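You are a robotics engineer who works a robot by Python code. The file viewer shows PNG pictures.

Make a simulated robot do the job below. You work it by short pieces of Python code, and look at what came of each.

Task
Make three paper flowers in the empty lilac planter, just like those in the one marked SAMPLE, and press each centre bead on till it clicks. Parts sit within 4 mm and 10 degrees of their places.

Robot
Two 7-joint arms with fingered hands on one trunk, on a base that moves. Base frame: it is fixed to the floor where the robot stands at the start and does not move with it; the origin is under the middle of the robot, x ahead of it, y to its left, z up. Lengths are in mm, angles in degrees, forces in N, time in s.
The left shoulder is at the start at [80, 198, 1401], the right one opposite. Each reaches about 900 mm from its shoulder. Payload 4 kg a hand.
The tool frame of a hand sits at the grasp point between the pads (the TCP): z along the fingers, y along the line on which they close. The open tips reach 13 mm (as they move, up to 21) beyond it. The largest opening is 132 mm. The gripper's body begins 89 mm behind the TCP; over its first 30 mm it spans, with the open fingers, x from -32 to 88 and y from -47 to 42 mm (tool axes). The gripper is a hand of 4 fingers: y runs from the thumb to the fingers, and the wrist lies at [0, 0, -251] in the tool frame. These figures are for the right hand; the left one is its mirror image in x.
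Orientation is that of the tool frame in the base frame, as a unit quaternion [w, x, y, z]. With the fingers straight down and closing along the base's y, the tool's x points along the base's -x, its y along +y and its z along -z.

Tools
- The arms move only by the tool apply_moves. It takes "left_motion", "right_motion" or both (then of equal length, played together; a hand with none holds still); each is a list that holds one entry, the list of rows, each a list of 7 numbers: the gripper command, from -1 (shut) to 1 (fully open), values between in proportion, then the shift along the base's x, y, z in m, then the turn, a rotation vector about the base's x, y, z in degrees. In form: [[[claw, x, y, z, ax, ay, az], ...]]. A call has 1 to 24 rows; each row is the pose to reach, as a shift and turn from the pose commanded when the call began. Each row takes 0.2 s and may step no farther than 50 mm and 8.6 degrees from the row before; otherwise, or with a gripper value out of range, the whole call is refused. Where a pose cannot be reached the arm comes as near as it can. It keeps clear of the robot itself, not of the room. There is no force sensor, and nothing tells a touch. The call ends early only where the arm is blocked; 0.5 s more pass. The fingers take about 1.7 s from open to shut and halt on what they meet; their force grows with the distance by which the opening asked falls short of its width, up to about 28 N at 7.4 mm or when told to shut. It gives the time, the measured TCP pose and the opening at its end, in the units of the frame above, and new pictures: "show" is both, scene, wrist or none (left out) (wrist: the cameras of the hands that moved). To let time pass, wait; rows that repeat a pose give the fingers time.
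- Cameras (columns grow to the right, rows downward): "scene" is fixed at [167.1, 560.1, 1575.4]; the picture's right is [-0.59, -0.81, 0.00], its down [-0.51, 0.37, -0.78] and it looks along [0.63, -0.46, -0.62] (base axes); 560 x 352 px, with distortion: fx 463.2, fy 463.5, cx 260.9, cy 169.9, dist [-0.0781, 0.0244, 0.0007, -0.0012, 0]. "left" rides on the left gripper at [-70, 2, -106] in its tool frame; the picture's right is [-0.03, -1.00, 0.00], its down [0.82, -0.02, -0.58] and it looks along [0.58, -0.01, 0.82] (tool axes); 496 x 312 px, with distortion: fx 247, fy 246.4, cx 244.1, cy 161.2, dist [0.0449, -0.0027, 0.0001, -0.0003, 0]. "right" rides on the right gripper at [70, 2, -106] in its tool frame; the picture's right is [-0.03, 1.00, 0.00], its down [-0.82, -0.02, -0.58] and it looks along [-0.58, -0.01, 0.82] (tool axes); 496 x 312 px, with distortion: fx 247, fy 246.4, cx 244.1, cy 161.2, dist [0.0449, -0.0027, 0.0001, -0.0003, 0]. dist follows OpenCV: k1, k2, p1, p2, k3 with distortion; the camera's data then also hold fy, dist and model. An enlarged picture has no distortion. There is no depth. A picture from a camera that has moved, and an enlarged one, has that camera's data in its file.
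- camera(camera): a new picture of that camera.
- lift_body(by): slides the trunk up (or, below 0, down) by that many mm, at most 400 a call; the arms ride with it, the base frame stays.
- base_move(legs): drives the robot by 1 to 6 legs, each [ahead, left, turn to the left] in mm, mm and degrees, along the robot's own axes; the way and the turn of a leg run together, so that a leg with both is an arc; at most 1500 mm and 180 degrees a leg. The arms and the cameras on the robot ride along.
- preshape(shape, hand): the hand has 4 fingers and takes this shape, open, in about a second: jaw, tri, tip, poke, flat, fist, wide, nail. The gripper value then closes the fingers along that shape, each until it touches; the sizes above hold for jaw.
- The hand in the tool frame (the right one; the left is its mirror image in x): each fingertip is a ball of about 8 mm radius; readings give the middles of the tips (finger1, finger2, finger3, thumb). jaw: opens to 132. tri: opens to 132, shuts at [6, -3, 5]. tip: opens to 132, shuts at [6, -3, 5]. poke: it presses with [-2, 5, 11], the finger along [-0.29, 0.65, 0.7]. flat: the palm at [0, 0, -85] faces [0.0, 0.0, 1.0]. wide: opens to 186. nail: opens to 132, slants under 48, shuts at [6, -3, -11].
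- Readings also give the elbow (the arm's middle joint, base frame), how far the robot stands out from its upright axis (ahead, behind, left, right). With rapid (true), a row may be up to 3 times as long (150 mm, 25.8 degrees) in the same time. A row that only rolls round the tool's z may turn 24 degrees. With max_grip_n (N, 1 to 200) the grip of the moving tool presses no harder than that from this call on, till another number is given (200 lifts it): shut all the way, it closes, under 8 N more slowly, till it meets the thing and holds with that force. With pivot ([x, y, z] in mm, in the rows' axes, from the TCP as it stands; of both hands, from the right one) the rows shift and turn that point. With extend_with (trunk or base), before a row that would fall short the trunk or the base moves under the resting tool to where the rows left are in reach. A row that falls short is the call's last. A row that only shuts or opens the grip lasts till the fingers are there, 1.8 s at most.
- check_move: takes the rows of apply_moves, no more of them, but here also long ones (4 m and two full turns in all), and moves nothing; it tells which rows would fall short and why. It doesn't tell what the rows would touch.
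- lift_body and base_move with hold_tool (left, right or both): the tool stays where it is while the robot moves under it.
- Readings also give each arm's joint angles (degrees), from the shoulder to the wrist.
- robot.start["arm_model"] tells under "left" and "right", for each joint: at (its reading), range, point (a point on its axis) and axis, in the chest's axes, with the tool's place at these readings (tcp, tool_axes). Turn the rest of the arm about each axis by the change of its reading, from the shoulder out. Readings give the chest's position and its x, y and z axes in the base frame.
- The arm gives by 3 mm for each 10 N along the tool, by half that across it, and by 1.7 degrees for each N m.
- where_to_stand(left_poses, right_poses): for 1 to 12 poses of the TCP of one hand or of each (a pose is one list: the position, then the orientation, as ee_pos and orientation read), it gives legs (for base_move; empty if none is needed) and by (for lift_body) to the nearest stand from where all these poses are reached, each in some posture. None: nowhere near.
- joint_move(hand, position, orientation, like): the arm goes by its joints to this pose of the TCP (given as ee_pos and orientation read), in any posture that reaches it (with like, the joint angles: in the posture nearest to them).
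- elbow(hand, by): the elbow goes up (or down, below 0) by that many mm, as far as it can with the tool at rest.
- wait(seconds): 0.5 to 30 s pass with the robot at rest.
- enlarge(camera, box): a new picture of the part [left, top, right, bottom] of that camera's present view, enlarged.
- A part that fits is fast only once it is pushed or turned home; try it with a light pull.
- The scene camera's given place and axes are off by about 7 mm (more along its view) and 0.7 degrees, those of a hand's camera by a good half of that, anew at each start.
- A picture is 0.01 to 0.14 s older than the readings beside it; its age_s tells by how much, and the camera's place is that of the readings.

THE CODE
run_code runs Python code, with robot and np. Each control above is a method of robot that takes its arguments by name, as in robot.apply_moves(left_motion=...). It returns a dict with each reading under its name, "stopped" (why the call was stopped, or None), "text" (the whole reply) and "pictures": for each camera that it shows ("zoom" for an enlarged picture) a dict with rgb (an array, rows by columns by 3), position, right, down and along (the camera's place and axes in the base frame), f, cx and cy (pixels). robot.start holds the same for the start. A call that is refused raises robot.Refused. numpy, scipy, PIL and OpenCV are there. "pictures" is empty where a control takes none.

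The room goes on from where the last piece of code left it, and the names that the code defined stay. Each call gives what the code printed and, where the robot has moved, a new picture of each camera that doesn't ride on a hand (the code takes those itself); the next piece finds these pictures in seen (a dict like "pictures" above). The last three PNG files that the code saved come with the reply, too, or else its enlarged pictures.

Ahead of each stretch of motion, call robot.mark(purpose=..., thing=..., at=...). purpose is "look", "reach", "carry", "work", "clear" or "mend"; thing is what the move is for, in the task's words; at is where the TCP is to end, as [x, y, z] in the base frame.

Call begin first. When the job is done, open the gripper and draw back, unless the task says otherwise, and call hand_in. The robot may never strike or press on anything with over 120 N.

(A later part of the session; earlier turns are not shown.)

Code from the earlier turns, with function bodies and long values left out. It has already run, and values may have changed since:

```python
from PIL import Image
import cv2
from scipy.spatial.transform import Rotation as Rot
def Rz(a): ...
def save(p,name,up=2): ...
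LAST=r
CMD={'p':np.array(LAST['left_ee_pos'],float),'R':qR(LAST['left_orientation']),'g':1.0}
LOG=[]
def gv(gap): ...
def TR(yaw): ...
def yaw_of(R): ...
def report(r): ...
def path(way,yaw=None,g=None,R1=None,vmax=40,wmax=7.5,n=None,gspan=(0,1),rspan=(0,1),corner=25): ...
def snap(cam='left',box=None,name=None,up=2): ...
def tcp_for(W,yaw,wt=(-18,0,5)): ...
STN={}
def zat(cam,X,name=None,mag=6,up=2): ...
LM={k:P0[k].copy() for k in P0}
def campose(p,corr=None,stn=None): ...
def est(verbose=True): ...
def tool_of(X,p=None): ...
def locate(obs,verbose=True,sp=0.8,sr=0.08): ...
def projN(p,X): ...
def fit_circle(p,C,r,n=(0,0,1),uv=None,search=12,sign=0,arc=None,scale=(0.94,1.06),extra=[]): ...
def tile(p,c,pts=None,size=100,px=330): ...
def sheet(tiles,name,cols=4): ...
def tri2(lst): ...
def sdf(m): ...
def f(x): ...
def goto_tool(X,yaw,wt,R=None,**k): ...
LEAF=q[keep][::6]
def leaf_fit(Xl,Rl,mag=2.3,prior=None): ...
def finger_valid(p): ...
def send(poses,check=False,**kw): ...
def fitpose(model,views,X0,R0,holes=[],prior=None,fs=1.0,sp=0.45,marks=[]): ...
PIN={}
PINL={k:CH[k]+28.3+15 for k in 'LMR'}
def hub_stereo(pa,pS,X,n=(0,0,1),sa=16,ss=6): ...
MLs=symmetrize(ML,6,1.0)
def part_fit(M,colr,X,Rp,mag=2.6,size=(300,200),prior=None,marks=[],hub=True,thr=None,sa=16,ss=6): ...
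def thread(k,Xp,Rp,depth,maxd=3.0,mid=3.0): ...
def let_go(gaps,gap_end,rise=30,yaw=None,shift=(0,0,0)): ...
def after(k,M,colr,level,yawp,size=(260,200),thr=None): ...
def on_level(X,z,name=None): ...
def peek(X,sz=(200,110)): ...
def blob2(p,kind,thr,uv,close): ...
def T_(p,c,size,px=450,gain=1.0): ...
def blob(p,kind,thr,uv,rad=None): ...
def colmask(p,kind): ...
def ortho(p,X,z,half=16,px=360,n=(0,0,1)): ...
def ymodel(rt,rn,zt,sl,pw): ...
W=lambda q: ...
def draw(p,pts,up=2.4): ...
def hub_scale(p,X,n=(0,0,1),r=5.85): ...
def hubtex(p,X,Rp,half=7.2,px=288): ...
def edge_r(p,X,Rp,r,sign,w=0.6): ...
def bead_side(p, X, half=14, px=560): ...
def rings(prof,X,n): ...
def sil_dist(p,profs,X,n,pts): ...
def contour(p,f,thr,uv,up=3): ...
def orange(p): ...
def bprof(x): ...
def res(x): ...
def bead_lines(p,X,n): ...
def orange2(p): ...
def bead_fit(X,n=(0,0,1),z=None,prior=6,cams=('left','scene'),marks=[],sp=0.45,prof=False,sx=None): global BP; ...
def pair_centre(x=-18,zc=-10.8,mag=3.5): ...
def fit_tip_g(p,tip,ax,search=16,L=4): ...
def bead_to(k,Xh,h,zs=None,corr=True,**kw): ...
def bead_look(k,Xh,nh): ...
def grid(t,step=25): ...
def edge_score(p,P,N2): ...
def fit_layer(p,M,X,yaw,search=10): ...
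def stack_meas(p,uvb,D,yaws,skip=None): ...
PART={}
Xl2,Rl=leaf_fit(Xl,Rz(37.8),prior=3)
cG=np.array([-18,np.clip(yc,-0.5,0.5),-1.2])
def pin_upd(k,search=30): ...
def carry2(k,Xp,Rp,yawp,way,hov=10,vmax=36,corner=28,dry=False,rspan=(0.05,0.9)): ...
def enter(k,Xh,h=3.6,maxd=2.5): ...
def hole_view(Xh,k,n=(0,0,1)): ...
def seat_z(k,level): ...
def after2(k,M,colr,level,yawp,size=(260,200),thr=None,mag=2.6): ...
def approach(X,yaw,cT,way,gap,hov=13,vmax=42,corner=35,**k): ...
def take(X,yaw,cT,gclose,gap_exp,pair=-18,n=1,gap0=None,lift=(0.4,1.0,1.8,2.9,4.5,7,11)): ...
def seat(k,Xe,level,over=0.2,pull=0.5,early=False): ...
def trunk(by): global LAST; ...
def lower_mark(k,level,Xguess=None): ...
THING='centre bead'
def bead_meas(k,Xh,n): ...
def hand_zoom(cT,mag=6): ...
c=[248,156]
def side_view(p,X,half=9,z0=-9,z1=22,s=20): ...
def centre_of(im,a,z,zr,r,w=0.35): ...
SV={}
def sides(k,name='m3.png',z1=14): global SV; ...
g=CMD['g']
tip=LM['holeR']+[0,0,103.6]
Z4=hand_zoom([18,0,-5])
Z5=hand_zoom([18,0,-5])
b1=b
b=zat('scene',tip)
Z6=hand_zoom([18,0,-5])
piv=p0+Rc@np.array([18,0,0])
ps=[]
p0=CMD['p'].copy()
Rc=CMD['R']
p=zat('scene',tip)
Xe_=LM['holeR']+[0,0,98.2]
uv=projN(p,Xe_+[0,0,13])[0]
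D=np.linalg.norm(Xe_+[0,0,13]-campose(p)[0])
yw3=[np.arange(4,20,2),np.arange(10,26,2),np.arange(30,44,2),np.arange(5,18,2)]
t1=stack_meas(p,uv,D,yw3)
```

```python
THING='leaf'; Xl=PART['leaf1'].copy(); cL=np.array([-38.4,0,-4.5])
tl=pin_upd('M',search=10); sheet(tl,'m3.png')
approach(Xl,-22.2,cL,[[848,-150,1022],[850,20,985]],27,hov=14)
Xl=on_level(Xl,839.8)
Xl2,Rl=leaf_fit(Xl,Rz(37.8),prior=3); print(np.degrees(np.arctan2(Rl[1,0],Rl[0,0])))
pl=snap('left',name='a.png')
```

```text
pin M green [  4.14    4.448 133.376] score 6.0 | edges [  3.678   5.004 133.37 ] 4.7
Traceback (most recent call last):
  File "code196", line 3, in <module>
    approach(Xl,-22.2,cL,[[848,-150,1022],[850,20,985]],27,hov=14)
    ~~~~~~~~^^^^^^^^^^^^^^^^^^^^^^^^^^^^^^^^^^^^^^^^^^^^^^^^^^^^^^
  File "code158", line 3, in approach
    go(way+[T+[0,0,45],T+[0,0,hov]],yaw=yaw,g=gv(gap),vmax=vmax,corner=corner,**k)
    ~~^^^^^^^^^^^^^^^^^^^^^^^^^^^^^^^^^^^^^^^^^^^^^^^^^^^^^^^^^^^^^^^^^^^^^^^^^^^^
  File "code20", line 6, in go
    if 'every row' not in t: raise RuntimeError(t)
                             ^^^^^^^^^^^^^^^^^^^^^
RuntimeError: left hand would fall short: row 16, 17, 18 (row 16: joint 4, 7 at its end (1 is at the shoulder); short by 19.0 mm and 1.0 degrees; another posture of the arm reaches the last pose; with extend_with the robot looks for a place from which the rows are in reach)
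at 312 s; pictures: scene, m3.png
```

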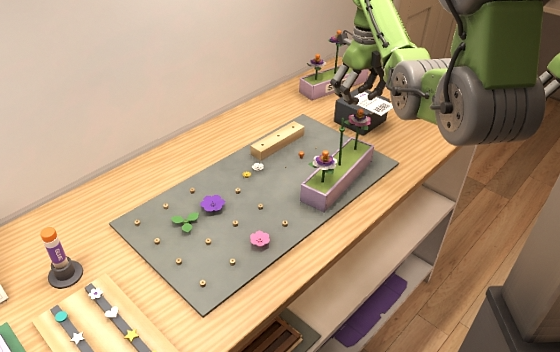

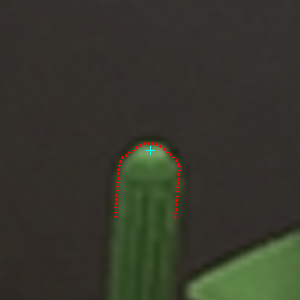

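```python
def path_turn(way,turn,g=None,n=24,rspan=(0,1),corner=30,R1=None):
    ps=path(way,g=g,n=n,corner=corner); R0=CMD['R']; Rend=TR(yaw_of(R0)+turn) if R1 is None else R1
    rest=Rot.from_matrix(Rend@(Rz(turn)@R0).T).as_rotvec()
    def ease(t,a=0.2):
        t=np.clip(t,0,1); v=1/(1-a); return float(np.where(t<a,v*t*t/(2*a),np.where(t>1-a,1-v*(1-t)**2/(2*a),v*(t-a/2))))
    out=[]
    for i,(p,_,gg) in enumerate(ps):
        e=ease(((i+1)/n-rspan[0])/(rspan[1]-rspan[0])); out.append((p,Rot.from_rotvec(rest*e).as_matrix()@Rz(turn*e)@R0,gg))
    return out
T=tcp_for(Xl,217.8,cL); print(T)
ps=path_turn([[850,-160,1028],[870,40,990],T+[0,-25,60],T+[0,0,35],T+[0,0,14]],217.8-yaw_of(CMD['R']),g=gv(27),rspan=(0.02,0.9))
print(send(ps,check=True)['text'].split('\n')[0])
hM=LM['holeM']; seq=ps[3::4]+[(T,TR(217.8),-0.6)]
def at(X,yaw,cT): return (tcp_for(X,yaw,cT),TR(yaw),-0.6)
seq+=[at([850,0,1000],222,cL),at([hM[0]+3,hM[1]+5,1022],226.2,cL),at([hM[0],hM[1],987],226.2,cL),at([hM[0],hM[1],1028],226.2,cL),at(PART['purpL'],182.8,cG),at([830,-20,1020],188,cG),at([hM[0],hM[1],1021],191.2,cG),at([hM[0],hM[1],991],191.2,cG),at([hM[0],hM[1],1030],191.2,cG),at(PART['pinkM'],147.9,cG),at([780,0,1025],150,cG),at([hM[0],hM[1],1021],156.3,cG),at([hM[0],hM[1],996],156.3,cG),at([hM[0],hM[1],1030],156.3,cG)]
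print(len(seq),send(seq,check=True)['text'].split('\n')[0])
P_=np.array([CMD['p']]+[p for p,_,_ in ps]); print(np.linalg.norm(np.diff(P_,axis=0),axis=1).round(),[round(yaw_of(R_)) for _,R_,_ in ps])
```

```text
[889.628 279.12  835.   ]
left hand would fall short: row 17, 18, 19, 20, 21, 22, 23, 24 (row 17: joint 4, 7 at its end (1 is at the shoulder); short by 14.0 mm and 146.0 degrees; another posture of the arm reaches the last pose; with extend_with the robot looks for a place from which the rows are in reach)
21 left hand would fall short: row 5, 6, 7, 8, 9, 10, 11, 12, 13, 14, 15, 16, 17 (row 5: joint 4, 7 at its end (1 is at the shoulder); short by 43.0 mm and 120.0 degrees; another posture of the arm reaches the last pose; with extend_with the robot looks for a place from which the rows are in reach)
[ 3.  8. 13. 18. 21. 27. 31. 31. 31. 31. 31. 31. 31. 31. 31. 31. 31. 31. 28. 23. 17. 12.  7.  2.] [-8, -5, 2, 11, 24, 37, 51, 64, 77, 91, 104, 118, 131, 144, 158, 171, -176, -163, -153, -146, -143, -142, -142, -142]
at 312 s; pictures: scene
```

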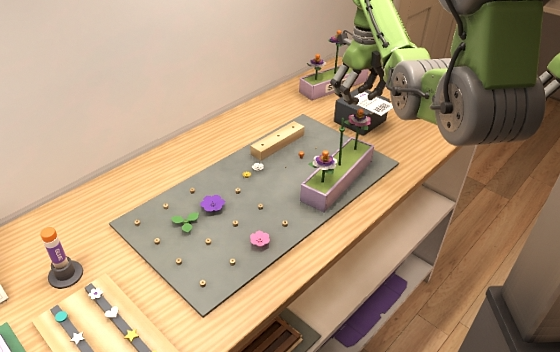

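```python
def _send(poses,check=False,**kw):
    global LAST
    rows=[]; prev=np.zeros(3)
    for p,R,g in poses:
        rv=Rot.from_matrix(R@CMD['R'].T).as_rotvec()*180/np.pi; a=np.linalg.norm(rv)
        if a>90:
            alt=rv*(1-360/a)
            if np.linalg.norm(alt-prev)<np.linalg.norm(rv-prev): rv=alt
        prev=rv
        rows.append([float(g)]+[float(a) for a in (np.array(p)-CMD['p'])/1000]+[float(a) for a in rv])
    if check: return robot.check_move(left_motion=[rows])
    r=robot.apply_moves(left_motion=[rows],**kw)
    CMD['p']=np.array(poses[-1][0],float); CMD['R']=np.array(poses[-1][1]); CMD['g']=poses[-1][2]
    LAST=r; LOG.append({'cmd':(CMD['p'].copy(),CMD['R'].copy(),CMD['g']),'r':{k:v for k,v in r.items() if k!='pictures'}})
    report(r)
    if r['stopped']: print(r['text'])
    return r
print(send(ps,check=True)['text'].split('\n')[0])
print(len(seq),send(seq,check=True)['text'].split('\n')[0])
```

```text
every row is in reach
21 every row is in reach
at 312 s; pictures: scene
```

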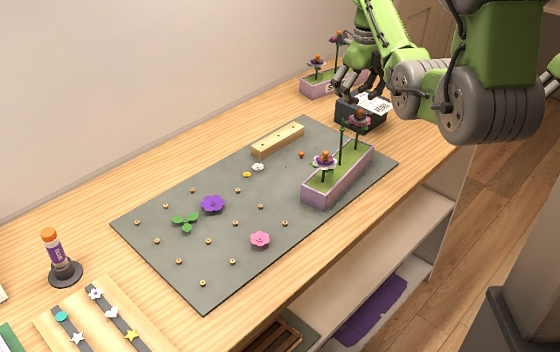

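```python
robot.mark(purpose='reach',thing=THING,at=[float(a) for a in T])
send(ps,rapid=True); print(LAST['left_elbow'])
Xl=on_level(Xl,839.8)
Xl2,Rl=leaf_fit(Xl,Rz(37.8),prior=3); print(np.degrees(np.arctan2(Rl[1,0],Rl[0,0])))
pl=snap('left',name='a.png')
```

```text
t 318.0 cmd [889.628 279.12  849.   ] yaw -142.2 err [0.972 1.68  0.2  ] rot [ 0.217  0.074 -0.459] gap 27.3 stopped None
   tips [[-17.9, 21.9, -9.6], [17.9, 20.9, -10.5], [17.5, -22.0, -9.7], [-18.1, -22.3, -9.9]] q [69.8, 31.7, 5.8, 46.1, 148.8, 100.5, 62.8] chest [279.3, -118.1, 1424.4]
[640.6, 112.4, 1170.3]
scene [858.933 255.703 839.8  ] stereo [858.882 256.467 840.516] 1.47
locate [-0.641 -1.179 -0.279] [-0.032  0.022 -0.002] res mm [-0.012 -0.038]
leaf [858.757 256.001 840.476] n [-0.019  0.001  1.   ] tilt 1.1 err 0.22 tool [-39.263  -0.744   8.067]
37.78395649781271
at 318 s; pictures: scene, m2.png, m.png, a.png
```

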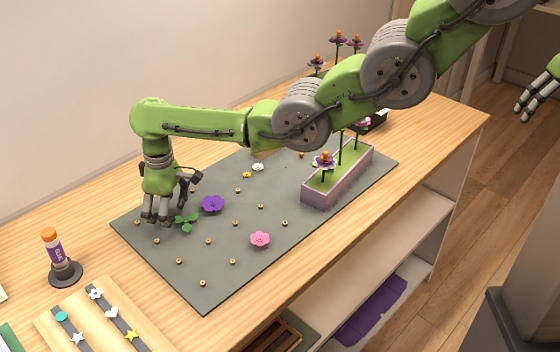

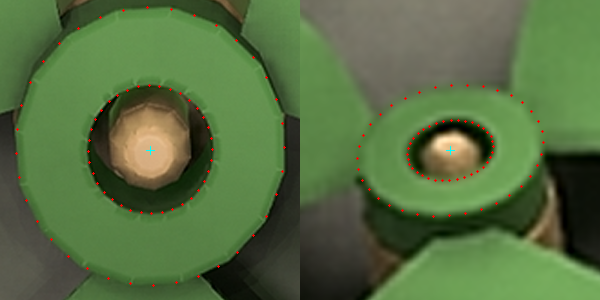

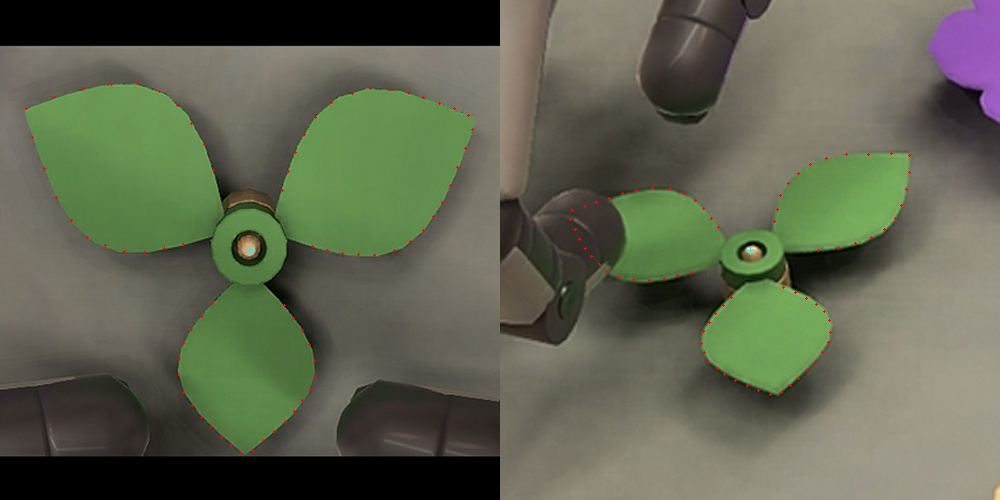

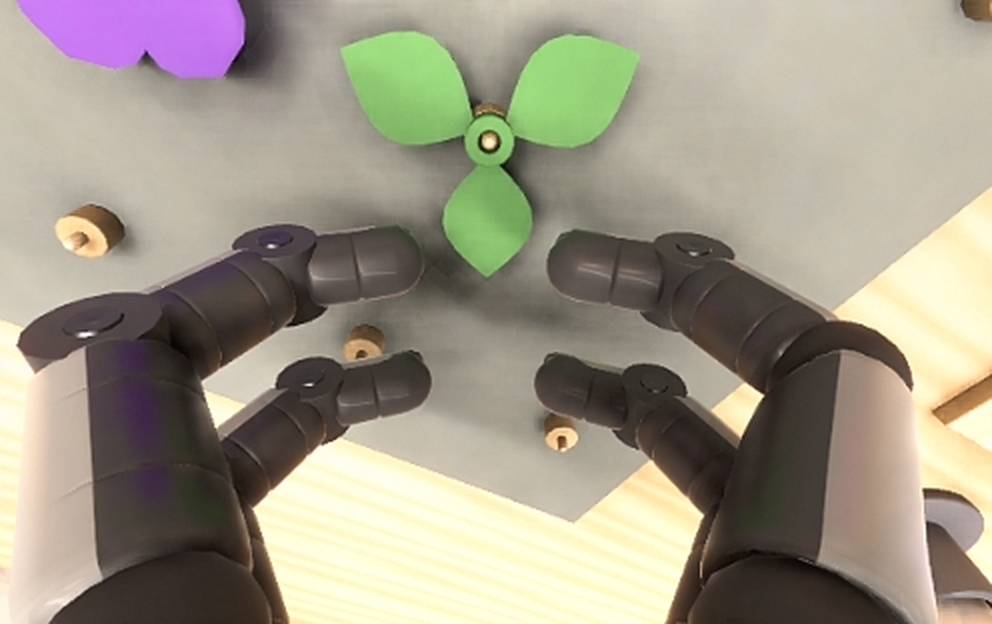

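```python
STN.pop(('left',len(LOG)-1),None); Xl=on_level(Xl,839.9); yc=pair_centre(-18)
Ed=Xl+Rz(37.8)@np.array([20.3,0,-1.1]); print(tool_of(Ed))
T,R1=goto_tool(Ed,217.8,[-18,np.clip(yc,-0.5,0.5),-3.5]); print(T)
send(path([T],R1=R1,vmax=6)+[(T,R1,gv(2))],max_grip_n=1)
Xq,Rq=leaf_fit(Xl2,Rl); pl=snap('left',name='a.png')
```

```text
scene [858.885 255.718 839.9  ] stereo [858.877 256.458 840.566] 1.45
locate [-0.656 -1.153 -0.279] [-0.032  0.023 -0.002] res mm [-0.011 -0.038]
pair [np.float64(21.976802744934144), np.float64(-22.186223944958787)] centre -0.10471060001232146
[-19.205  -0.73    9.31 ]
[888.198 279.047 836.144]
t 320.3 cmd [888.198 279.047 836.144] yaw -141.7 err [ 0.302  0.053 -0.244] rot [ 0.075 -0.17  -0.245] gap 8.5 stopped None
   tips [[-18.0, 14.9, -11.0], [18.6, 7.6, -9.7], [17.7, -6.3, -9.9], [-17.4, -17.1, -10.4]] q [70.1, 32.8, 4.0, 44.3, 150.7, 97.1, 64.6] chest [279.3, -118.1, 1424.4]
leaf [858.324 256.439 840.57 ] n [-0.027 -0.013  1.   ] tilt 1.7 err 0.25 tool [-37.255  -1.313  -5.099]
at 320 s; pictures: scene, m2.png, m.png, a.png
```

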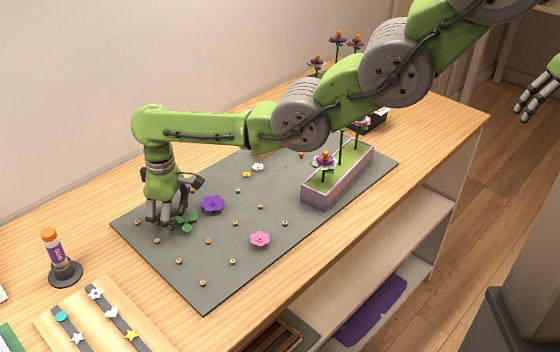

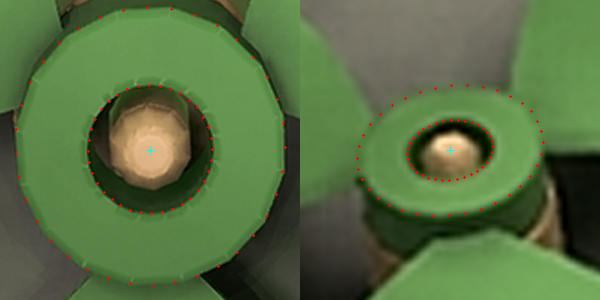

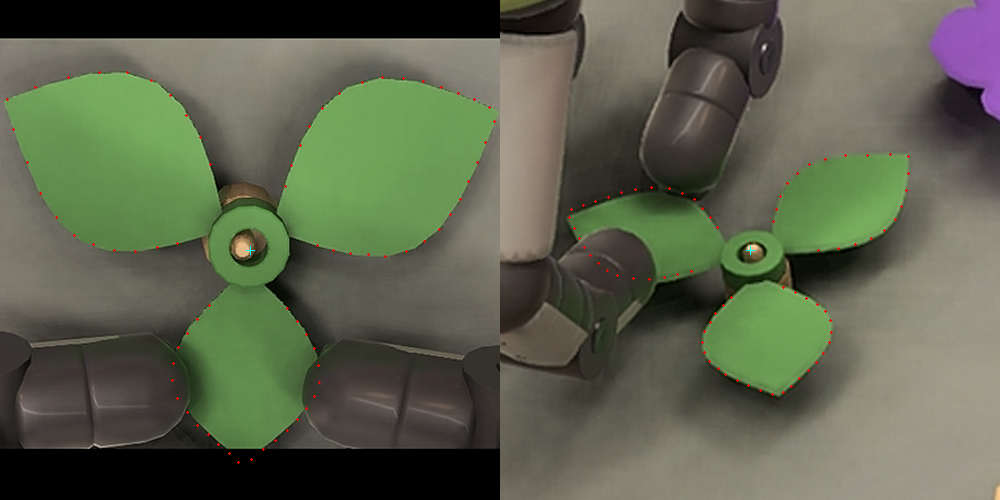

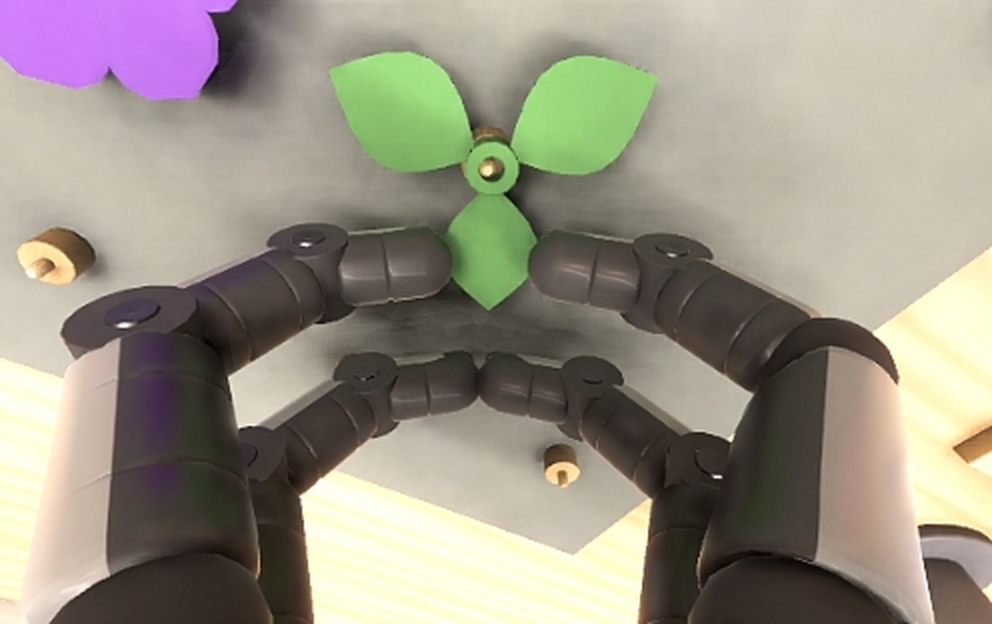

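```python
robot.mark(purpose='carry',thing=THING,at=[float(a) for a in T+[0,0,11]])
ey=R1[:,1]
send([(T+[0,0,z]+ey*s,R1,-1.0) for z,s in [(0.4,0.3),(0.9,0.6),(1.5,0.8),(2.2,0.8),(3,0.8),(4,0.8),(5.2,0.8),(6.6,0.8),(8.5,0.8),(11,0.8)]])
Xq,Rq=leaf_fit(Xq+[0,0,9],Rl); pl=snap('left',name='a.png')
```

```text
t 322.6 cmd [888.694 278.419 847.147] yaw -141.7 err [ 0.606 -0.219  0.753] rot [ 0.221 -0.241 -0.245] gap 6.9 stopped None
   tips [[-17.7, 15.2, -10.2], [17.9, 7.3, -11.5], [17.9, -6.7, -10.1], [-17.9, -15.4, -9.6]] q [69.9, 31.1, 5.9, 46.6, 149.2, 100.4, 63.2] chest [279.3, -118.2, 1424.4]
leaf [858.954 254.485 850.63 ] n [-0.065 -0.05   0.997] tilt 4.7 err 0.28 tool [-37.318  -0.532  -3.54 ]
at 323 s; pictures: scene, m.png, a.png
```

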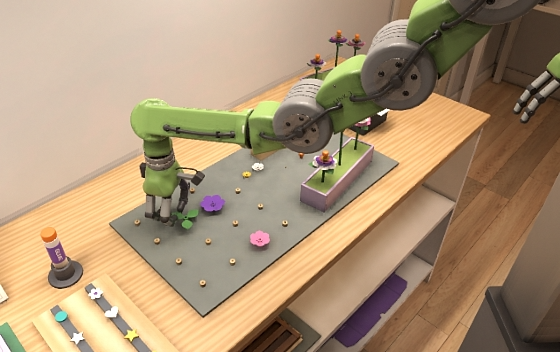

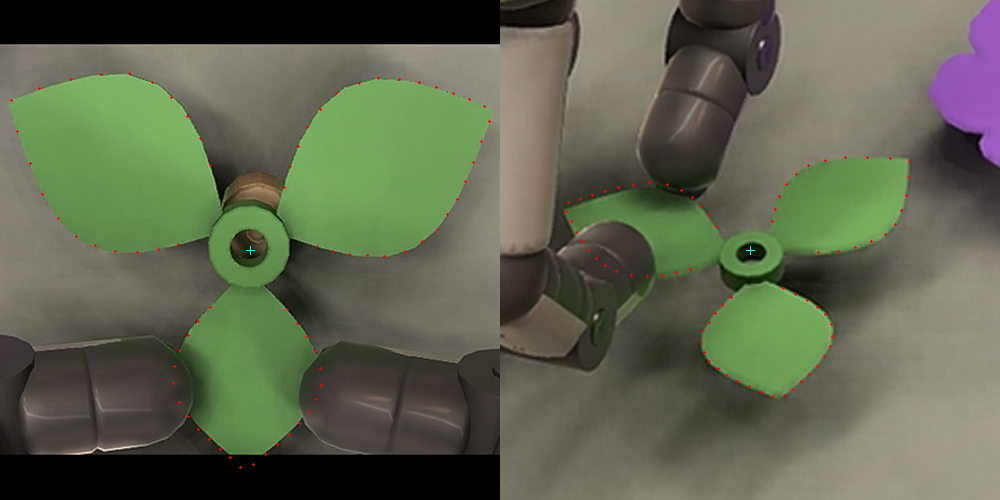

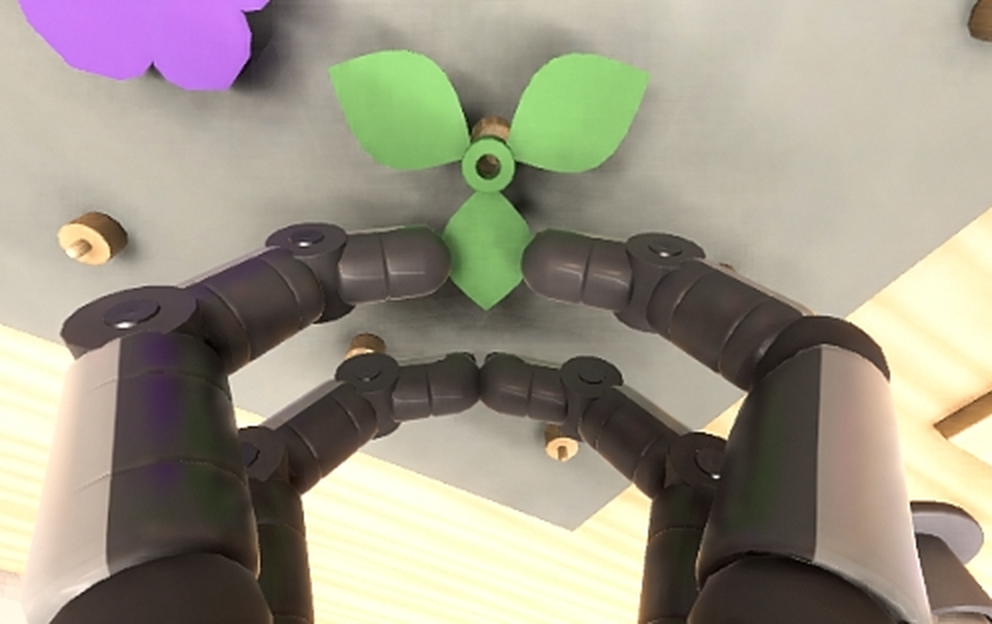

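```python
tl=pin_upd('M',search=6)
way=[(875,170,-85),(852,20,2),(828,-52,8)]
carry2('M',Xq,Rq,46.2,way,hov=11,dry=True)
Xh,Rh=carry2('M',Xq,Rq,46.2,way,hov=11,vmax=34)
Xh,Rh=leaf_fit(Xh,Rh); pl=snap('left',name='a.png'); print(LAST['left_elbow'])
```

```text
pin M green [  5.83    3.638 133.341] score 1.0 | edges [  7.241   2.782 133.297] 0.8
   NOT taken
T [ 798.332  -91.9   1015.306] yaw -134.5
17 every row is in reach
T [ 798.332  -91.9   1015.306] yaw -134.5
t 327.2 cmd [ 798.332  -91.9   1015.306] yaw -134.5 err [ 2.068 -0.2    0.194] rot [ 0.088  0.253 -0.178] gap 7.0 stopped None
   tips [[-17.7, 15.2, -10.2], [17.9, 7.3, -11.5], [17.9, -6.7, -10.1], [-17.9, -15.4, -9.6]] q [25.3, -22.8, 63.5, 75.0, 109.3, 164.9, 73.0] chest [277.1, -120.5, 1425.7]
leaf [ 773.202 -118.357 1015.95 ] n [-0.268 -0.28   0.922] tilt 22.8 err 0.40 tool [-36.915  -0.572   2.137]
[527.1, -21.4, 1166.4]
at 327 s; pictures: scene, m.png, a.png
```

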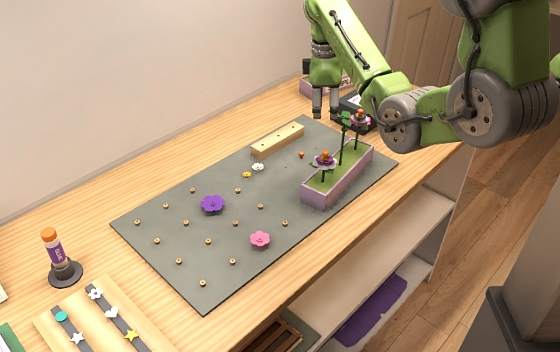

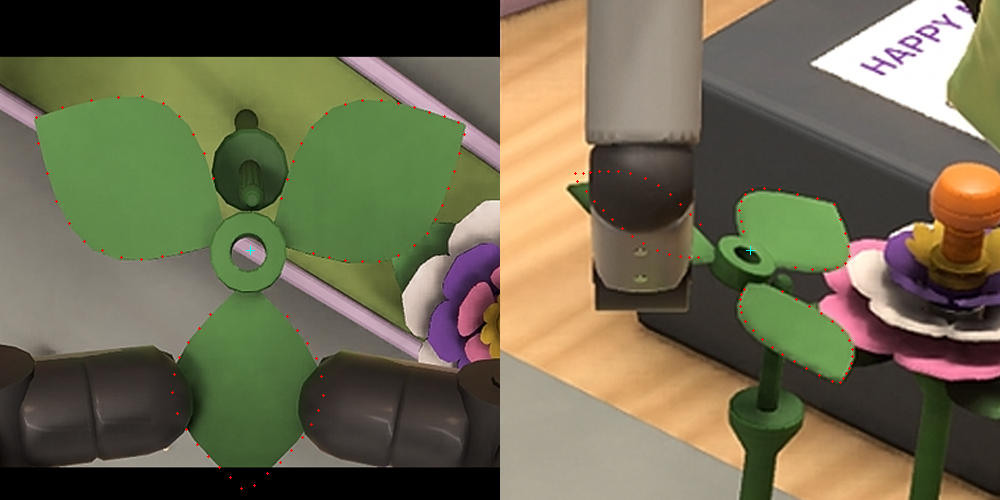

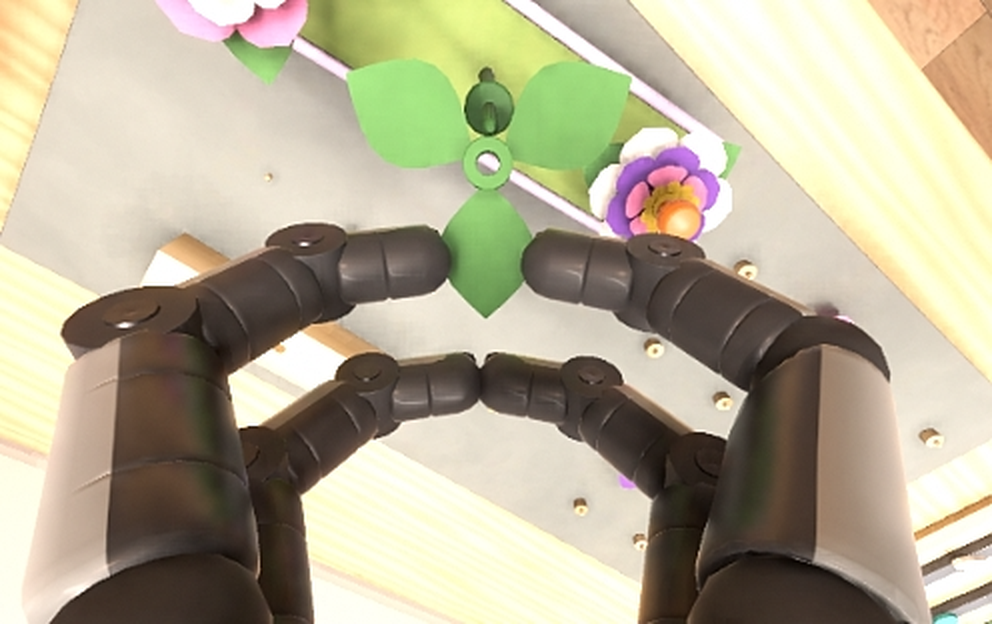

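```python
STN.pop(('left',len(LOG)-1),None); hole=LM['holeM']
pa=zat('left',Xh-[0,0,15],mag=4); pS=zat('scene',Xh-[0,0,15]); save(pa,'a.png',2); 
Image.fromarray(tile(pS,projN(pS,Xh-[0,0,12])[0],None,150,900)).save('b.png')
print(projN(pa,hole)[0]*2,projN(pS,Xh-[0,0,12])[0])
```

```text
[485.731  32.76 ] [279.676 168.302]
at 327 s; pictures: a.png, b.png
```

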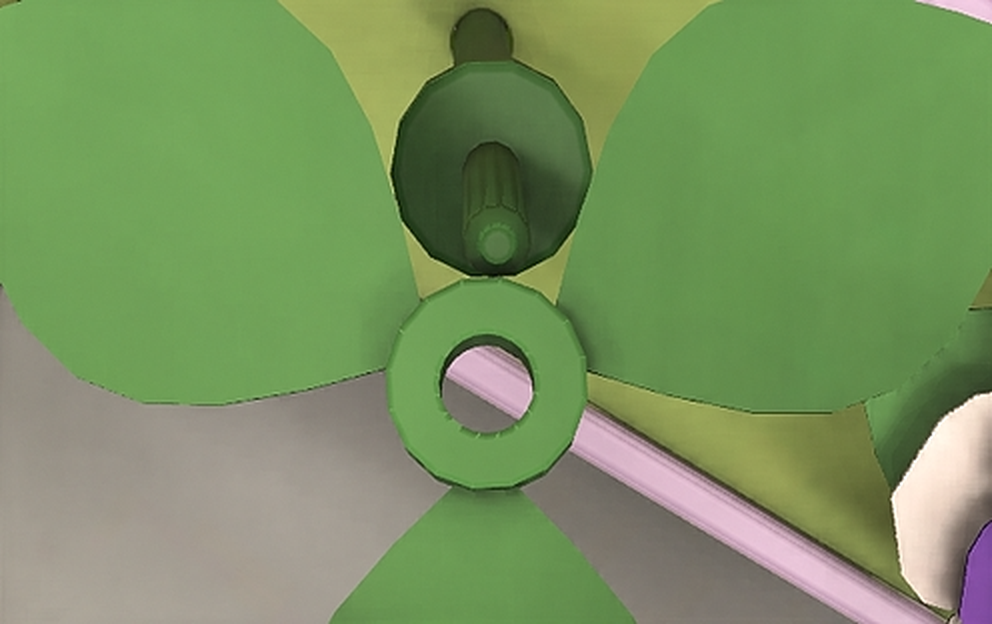

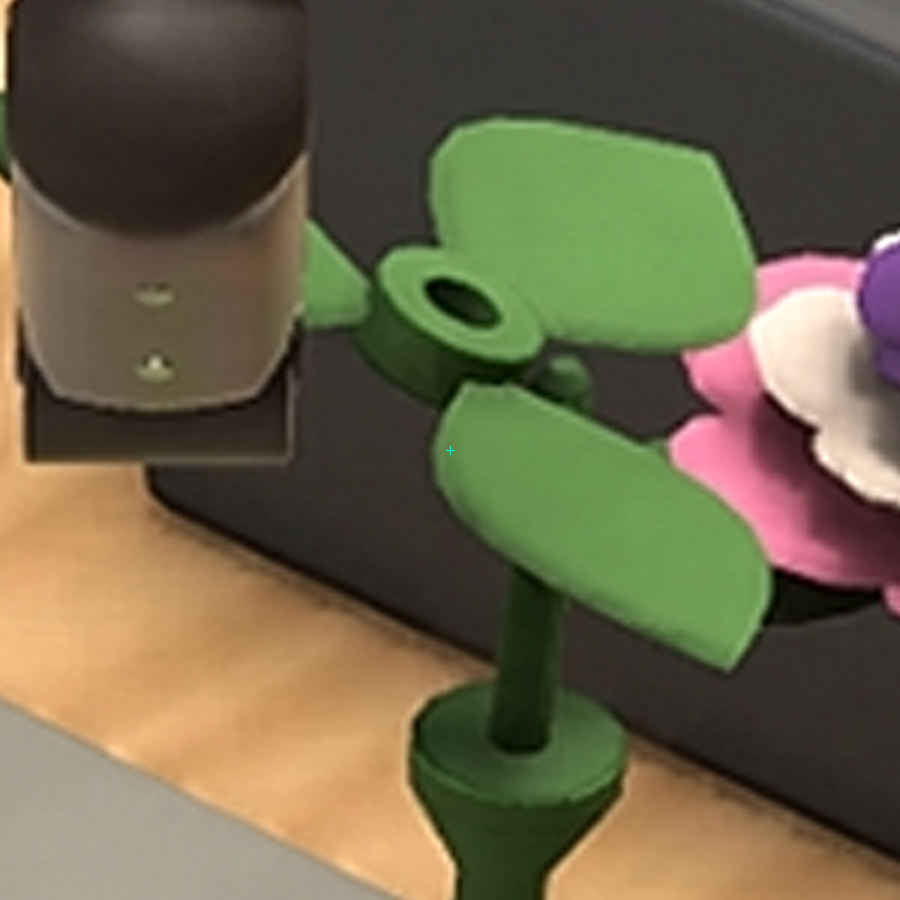

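```python
cS_=projN(pS,Xh-[0,0,12])[0]; uvS=cS_+[(567-450)/6,(362-450)/6]; uvA=np.array([497/2-0.25,243/2-0.25])
uvh,s,sc,E=fit_circle(pa,hole,3.55,sign=1,arc=(150,390),search=10); locate([(pa,hole,uvh)],sp=0.5)
tip0,e=tri2([(pa,uvA),(pS,uvS)]); piv=hole-[0,0,15]; ax=(tip0-piv)/np.linalg.norm(tip0-piv); print('tip',tip0-hole,e,np.linalg.norm(tip0-piv))
uv1,s1,sc1,E1=fit_circle(pa,tip0-ax*28.3,6.9,n=ax,search=10); uv2,s2,sc2,E2=fit_circle(pS,tip0-ax*28.3,6.9,n=ax,search=6); col,e=tri2([(pa,uv1),(pS,uv2)]); print('col',col-hole,e)
n0=np.array([-0.3,-0.31,0.9]); n0/=np.linalg.norm(n0); pz=zat('left',Xh)
Xh2,u1,u2,tl2=hub_stereo(pz,pS,Xh+[0.5,0.5,0],n0,sa=25,ss=10)
va=[(pa,sdf(blob(pa,'green',0.09,projN(pa,Xh+[-12,0,-6])[0])),finger_valid(pa)),(pS,sdf(blob(pS,'green',0.05,projN(pS,Xh+[-15,4,-6])[0])),finger_valid(pS))]
Xf,Rf,err=fitpose(LEAF,va[1:],Xh2,Rh,holes=[(pz,u1),(pS,u2)]); print(Xf,Rf[:,2],np.degrees(np.arccos(Rf[2,2])))
sheet(tl2+[tile(pa,uv1,E1,160),tile(pS,uv2,E2,70)],'m.png')
Rc=CMD['R']; ey=Rc[:,1]; print(Rc,LAST['left_joint angles'])
for da in (0,6,12,18,24):
    Rr=Rot.from_rotvec(ey*np.radians(da)).as_matrix()
    if (Rr@n0)[2]<n0[2]: Rr=Rr.T
    p=tip0+[0,0,9]+Rr@(CMD['p']-Xh2)
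    print(da,p,(Rr@n0).round(2),send([(CMD['p']+[0,0,5],Rc,-1),(p,Rr@Rc,-1),(p-[0,0,32],Rr@Rc,-1)],check=True)['text'].split('\n')[0][:200])
```

```text
locate [-0.719 -0.211 -0.04 ] [-0.024  0.071  0.003] res mm [ 0.016 -0.029]
tip [ -0.091   0.132 133.899] 0.1 148.89923219391198
col [ -0.113   0.03  104.96 ] 0.13
hub [ 773.551 -118.099 1014.859] miss 0.03 scales 0.983 0.946
[ 773.546 -118.518 1014.986] [-0.268 -0.271  0.925] 22.406713164027998
[[ 0.699  0.713 -0.056]
 [ 0.711 -0.701 -0.059]
 [-0.081  0.002 -0.997]] [25.3, -22.8, 63.5, 75.0, 109.3, 164.9, 73.0]
0 [ 793.089  -96.515 1020.851] [-0.3  -0.31  0.9 ] every row is in reach
6 [ 792.989  -96.628 1017.079] [-0.23 -0.24  0.94] every row is in reach
12 [ 792.612  -97.021 1013.344] [-0.16 -0.17  0.97] every row is in reach
18 [ 791.964  -97.69  1009.687] [-0.09 -0.1   0.99] every row is in reach
24 [ 791.052  -98.628 1006.147] [-0.02 -0.02  1.  ] every row is in reach
at 327 s; pictures: scene, m.png
```

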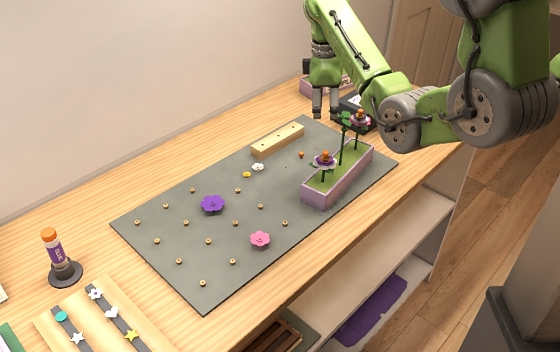

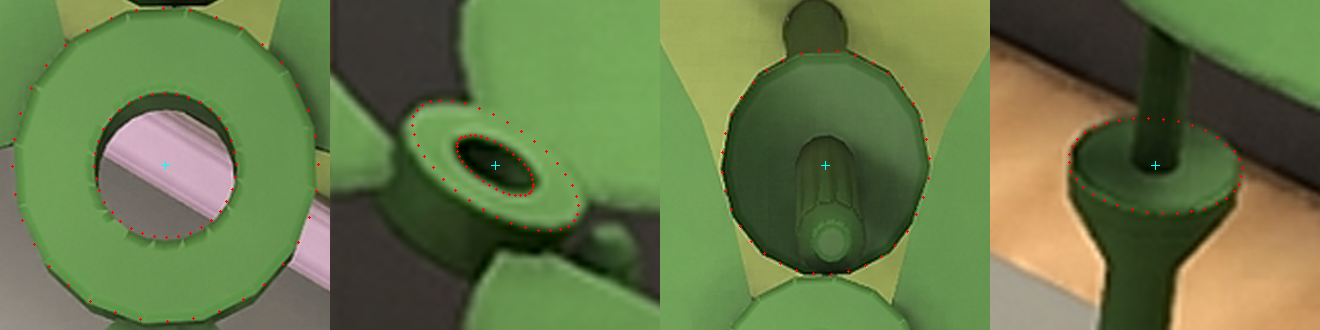

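```python
tip=hole+[-0.1,0.08,133.6]; PIN['M']=(tip-[0,0,29.7],np.array([0,0,1.]),tip); nL=Rf[:,2]
sg=1 if (Rot.from_rotvec(ey*0.1).as_matrix()@nL)[2]>nL[2] else -1
goal=tip+[0,0,9.5]; d=goal-Xh2; p0=CMD['p'].copy(); ps=[]
for fr,fz,fx in [(0.15,0.3,0),(0.45,0.7,0.1),(0.75,1,0.5),(0.95,1,0.9),(1,1,1)]:
    Rr=Rot.from_rotvec(sg*ey*np.radians(17*fr)).as_matrix(); ps.append((Xh2+d*[fx,fx,fz]+Rr@(p0-Xh2),Rr@Rc,-1.0))
robot.mark(purpose='mend',thing=THING,at=[float(a) for a in ps[-1][0]])
send(ps); print(LAST['left_elbow'])
n1=Rr@nL; pa=zat('left',goal-[0,0,12],mag=4); pS=zat('scene',goal-[0,0,12]); save(pa,'a.png',2); Image.fromarray(tile(pS,projN(pS,goal-[0,0,12])[0],None,170,800)).save('b.png')
pz=zat('left',goal); Xh3,u1,u2,tl2=hub_stereo(pz,pS,goal,n1,sa=30,ss=10); sheet(tl2,'m.png'); print(Xh3-tip)
```

```text
t 328.4 cmd [ 792.082  -97.612 1010.49 ] yaw -134.5 err [1.718 0.812 0.71 ] rot [ 0.202 -0.068 -0.141] gap 7.0 stopped None
   tips [[-17.7, 15.2, -10.2], [17.9, 7.3, -11.5], [17.9, -6.7, -10.1], [-17.9, -15.4, -9.6]] q [32.9, -21.6, 76.0, 50.7, 122.9, 165.0, 70.2] chest [277.5, -120.3, 1425.7]
[554.3, -13.6, 1201.0]
hub [ 768.231 -121.976 1020.758] miss 0.32 scales 0.987 0.933
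[-0.068  0.791  9.654]
at 328 s; pictures: scene, a.png, b.png, m.png
```

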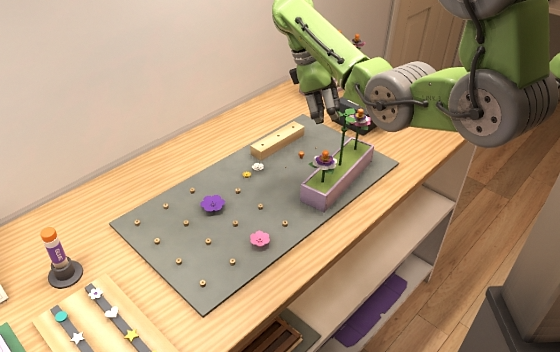

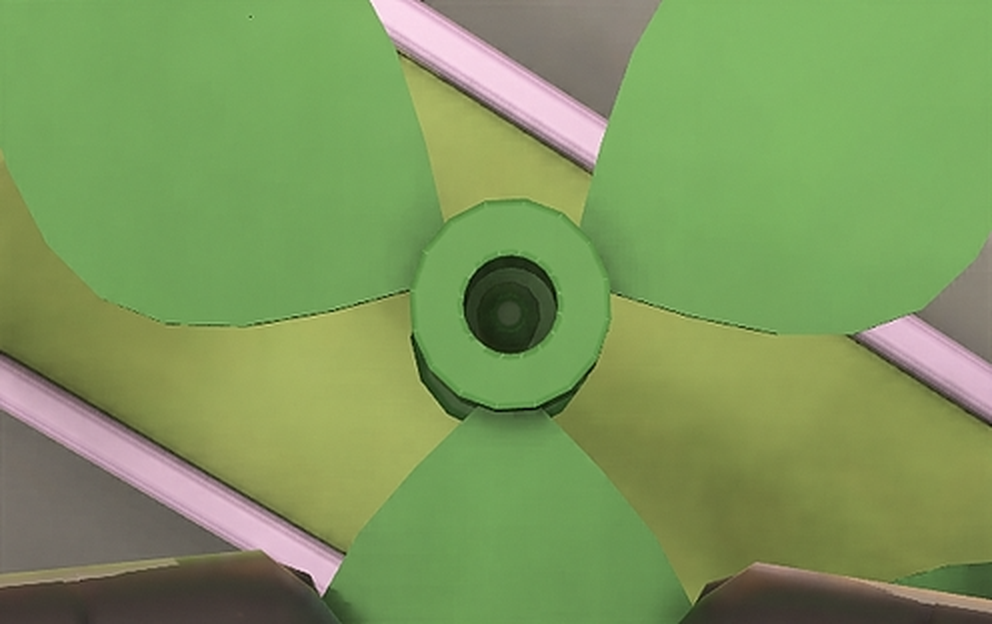

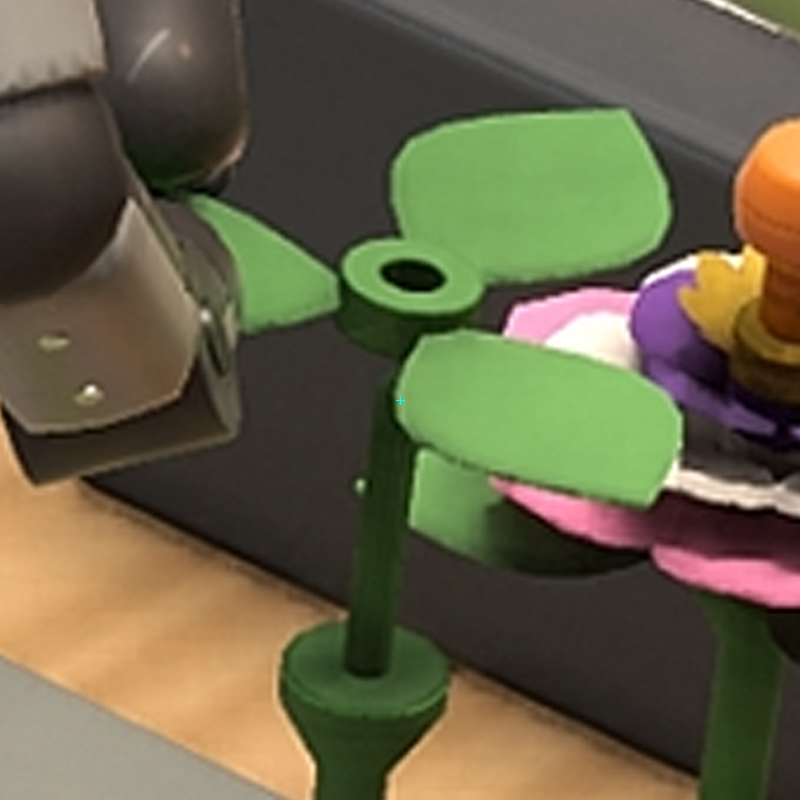

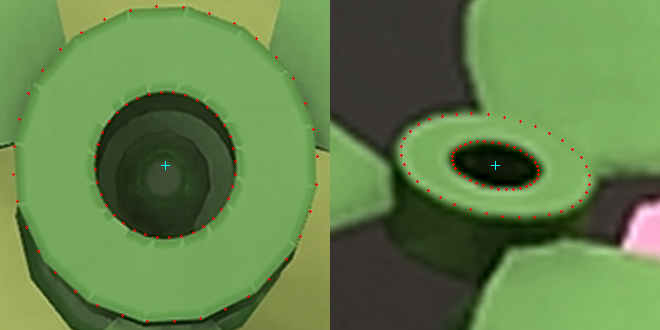

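```python
robot.mark(purpose='carry',thing=THING,at=[float(a) for a in CMD['p']-[0,0,33]])
p0=CMD['p'].copy(); Rc=CMD['R']; dxy=np.array([-0.1,-0.25,0])
send([(p0+dxy-[0,0,z],Rc,-1.0) for z in (2,4.5,7,9.5,12.5)])
Xe=Xh3+dxy-[0,0,12.5]; peek(Xe,(260,150))
```

```text
t 329.9 cmd [791.982 -97.862 997.99 ] yaw -134.5 err [0.918 0.562 0.21 ] rot [ 0.225 -0.181 -0.236] gap 7.0 stopped None
   tips [[-17.7, 15.2, -10.2], [17.9, 7.3, -11.5], [17.9, -6.7, -10.1], [-17.9, -15.4, -9.6]] q [32.8, -20.6, 72.2, 52.2, 127.2, 160.2, 74.4] chest [278.6, -119.8, 1427.5]
at 330 s; pictures: scene, m3.png
```

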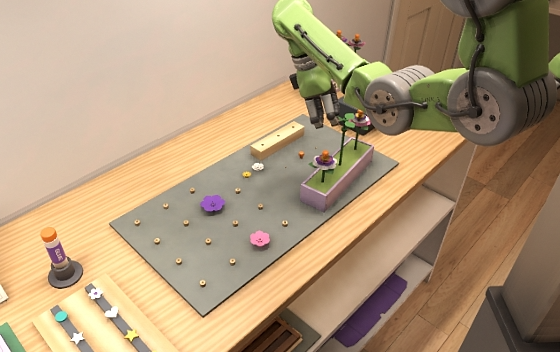

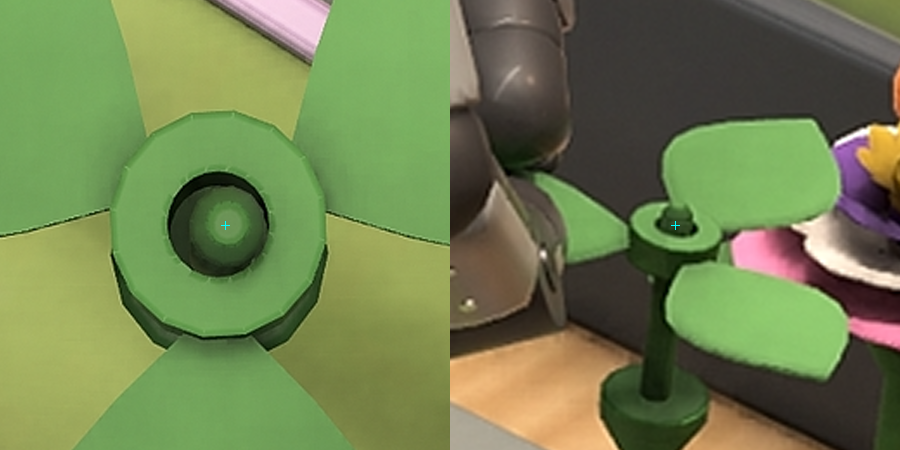

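```python
p0=CMD['p'].copy(); dxy=-0.35*Rc[:,1]
send(path([p0+dxy-[0,0,4],p0+dxy-[0,0,22.3]],vmax=5.5,corner=2))
peek(Xe-[0,0,21],(330,190))
```

```text
t 331.5 cmd [791.732 -97.616 975.69 ] yaw -134.5 err [ 1.768  0.216 -1.39 ] rot [ 0.225 -0.181 -0.236] gap 7.0 stopped None
   tips [[-17.7, 15.2, -10.2], [17.9, 7.3, -11.5], [17.9, -6.7, -10.1], [-17.9, -15.4, -9.6]] q [32.9, -19.0, 66.4, 54.2, 132.7, 153.7, 79.3] chest [278.1, -120.6, 1430.2]
at 331 s; pictures: scene, m3.png
```

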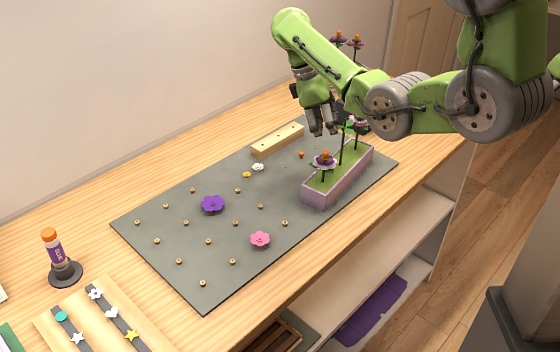

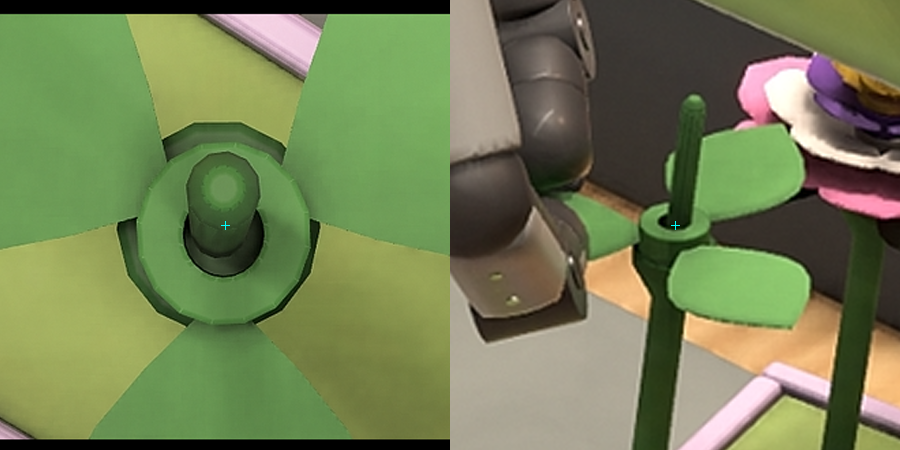

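```python
p0=CMD['p'].copy(); pe=p0+[14,20,38]; robot.mark(purpose='clear',thing=THING,at=[float(a) for a in pe])
ps=[(p0,Rc,gv(22)),(p0,Rc,gv(31))]; keep=dict(CMD); CMD['g']=gv(31)
ps+=path([p0+[2,2,16],pe],R1=Rot.from_rotvec(-sg*ey*np.radians(13)).as_matrix()@Rc,g=gv(40),vmax=12,corner=5,rspan=(0.2,1)); CMD.update(keep)
send(ps)
sheet(pin_upd('M',search=25),'m2.png'); col,ax,tip=PIN['M']
Xq,Rq=leaf_fit(tip-ax*23,Rz(46.2)); print(np.degrees(np.arctan2(Rq[1,0],Rq[0,0])))
```

```text
t 334.7 cmd [ 805.732  -77.616 1013.69 ] yaw -134.5 err [2.068 0.116 0.81 ] rot [-0.293 -0.173 -0.051] gap 38.7 stopped None
   tips [[-17.5, 28.6, -10.5], [17.3, 27.9, -10.0], [18.0, -28.0, -11.2], [-18.1, -26.9, -10.9]] q [30.0, -26.5, 75.9, 59.5, 125.1, 150.9, 81.8] chest [277.7, -120.6, 1430.2]
pin M green [  1.098  -1.225 133.491] score 6.0 | edges [  0.815  -0.999 133.494] 4.0
leaf [ 768.661 -122.485  987.66 ] n [ 0.004 -0.002  1.   ] tilt 0.2 err 0.25 tool [-53.904   4.059  35.42 ]
46.177071128314445
at 335 s; pictures: scene, m2.png, m.png
```

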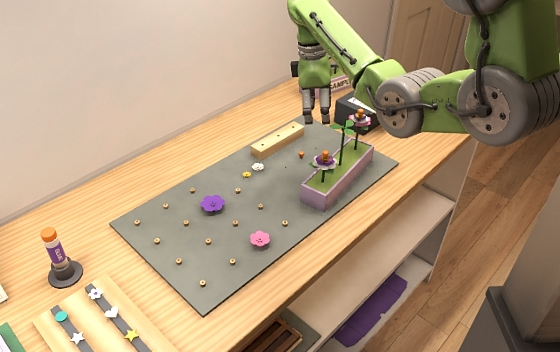

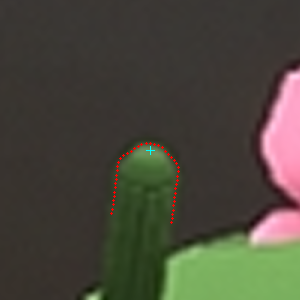

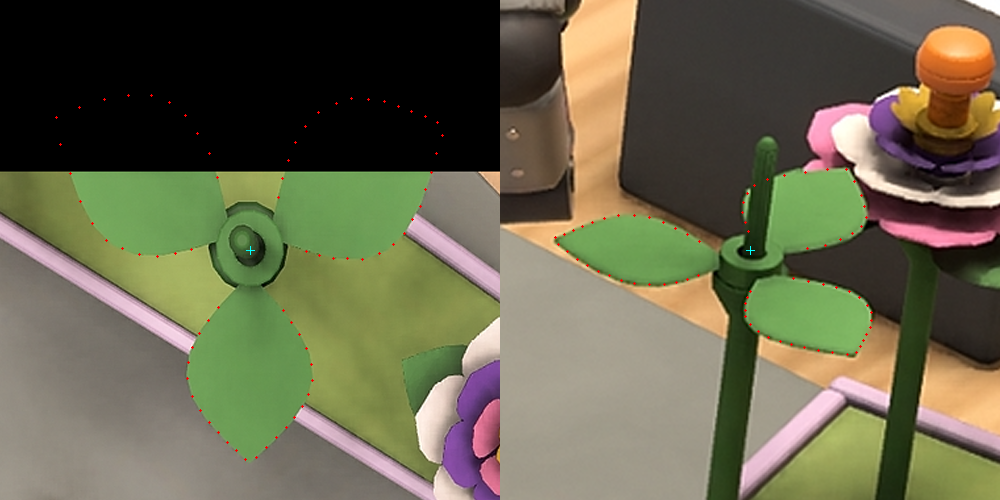

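```python
PINL['M']=148.8; pin_upd('M',search=5)
THING='large purple petal'; Xp=PART['purpL'].copy(); Rp=Rz(2.8); cG=np.array([-18,0,-1.2])
approach(Xp,182.8,cG,[[850,30,1000]],50,hov=14)
Xp=on_level(Xp,839.9)
Xq,Rq=part_fit(MLs,'purple',Xp,Rp,prior=3,thr=(0.12,0.1))
pl=snap('left',name='a.png')
```

```text
pin M green [  0.799  -0.937 133.795] score 6.0 | edges [  0.489  -0.63  133.798] 4.0
t 338.0 cmd [888.128 179.055 852.3  ] yaw -177.2 err [2.572 1.245 0.6  ] rot [ 0.115  0.003 -0.279] gap 50.0 stopped None
   tips [[-17.5, 32.6, -8.5], [17.2, 33.3, -8.9], [17.7, -33.4, -9.9], [-18.1, -32.7, -8.7]] q [59.7, 7.8, 38.6, 37.4, 148.8, 100.6, 38.2] chest [277.2, -119.5, 1430.3]
scene [869.814 178.352 839.9  ] stereo [870.97  178.516 839.491] 1.54
locate [-1.221 -0.648 -0.414] [-0.022  0.039 -0.008] res mm [-0.02  -0.039]
part [870.037 178.27  839.517] tilt 0.4 n [-0.006 -0.003] yaw 3.0 err 0.18 | tool [-18.703  -0.625  12.718] n [-0.006 -0.001] | est-cmd [ 0.626 -0.614 -0.072]
at 338 s; pictures: scene, m2.png, m.png, a.png
```

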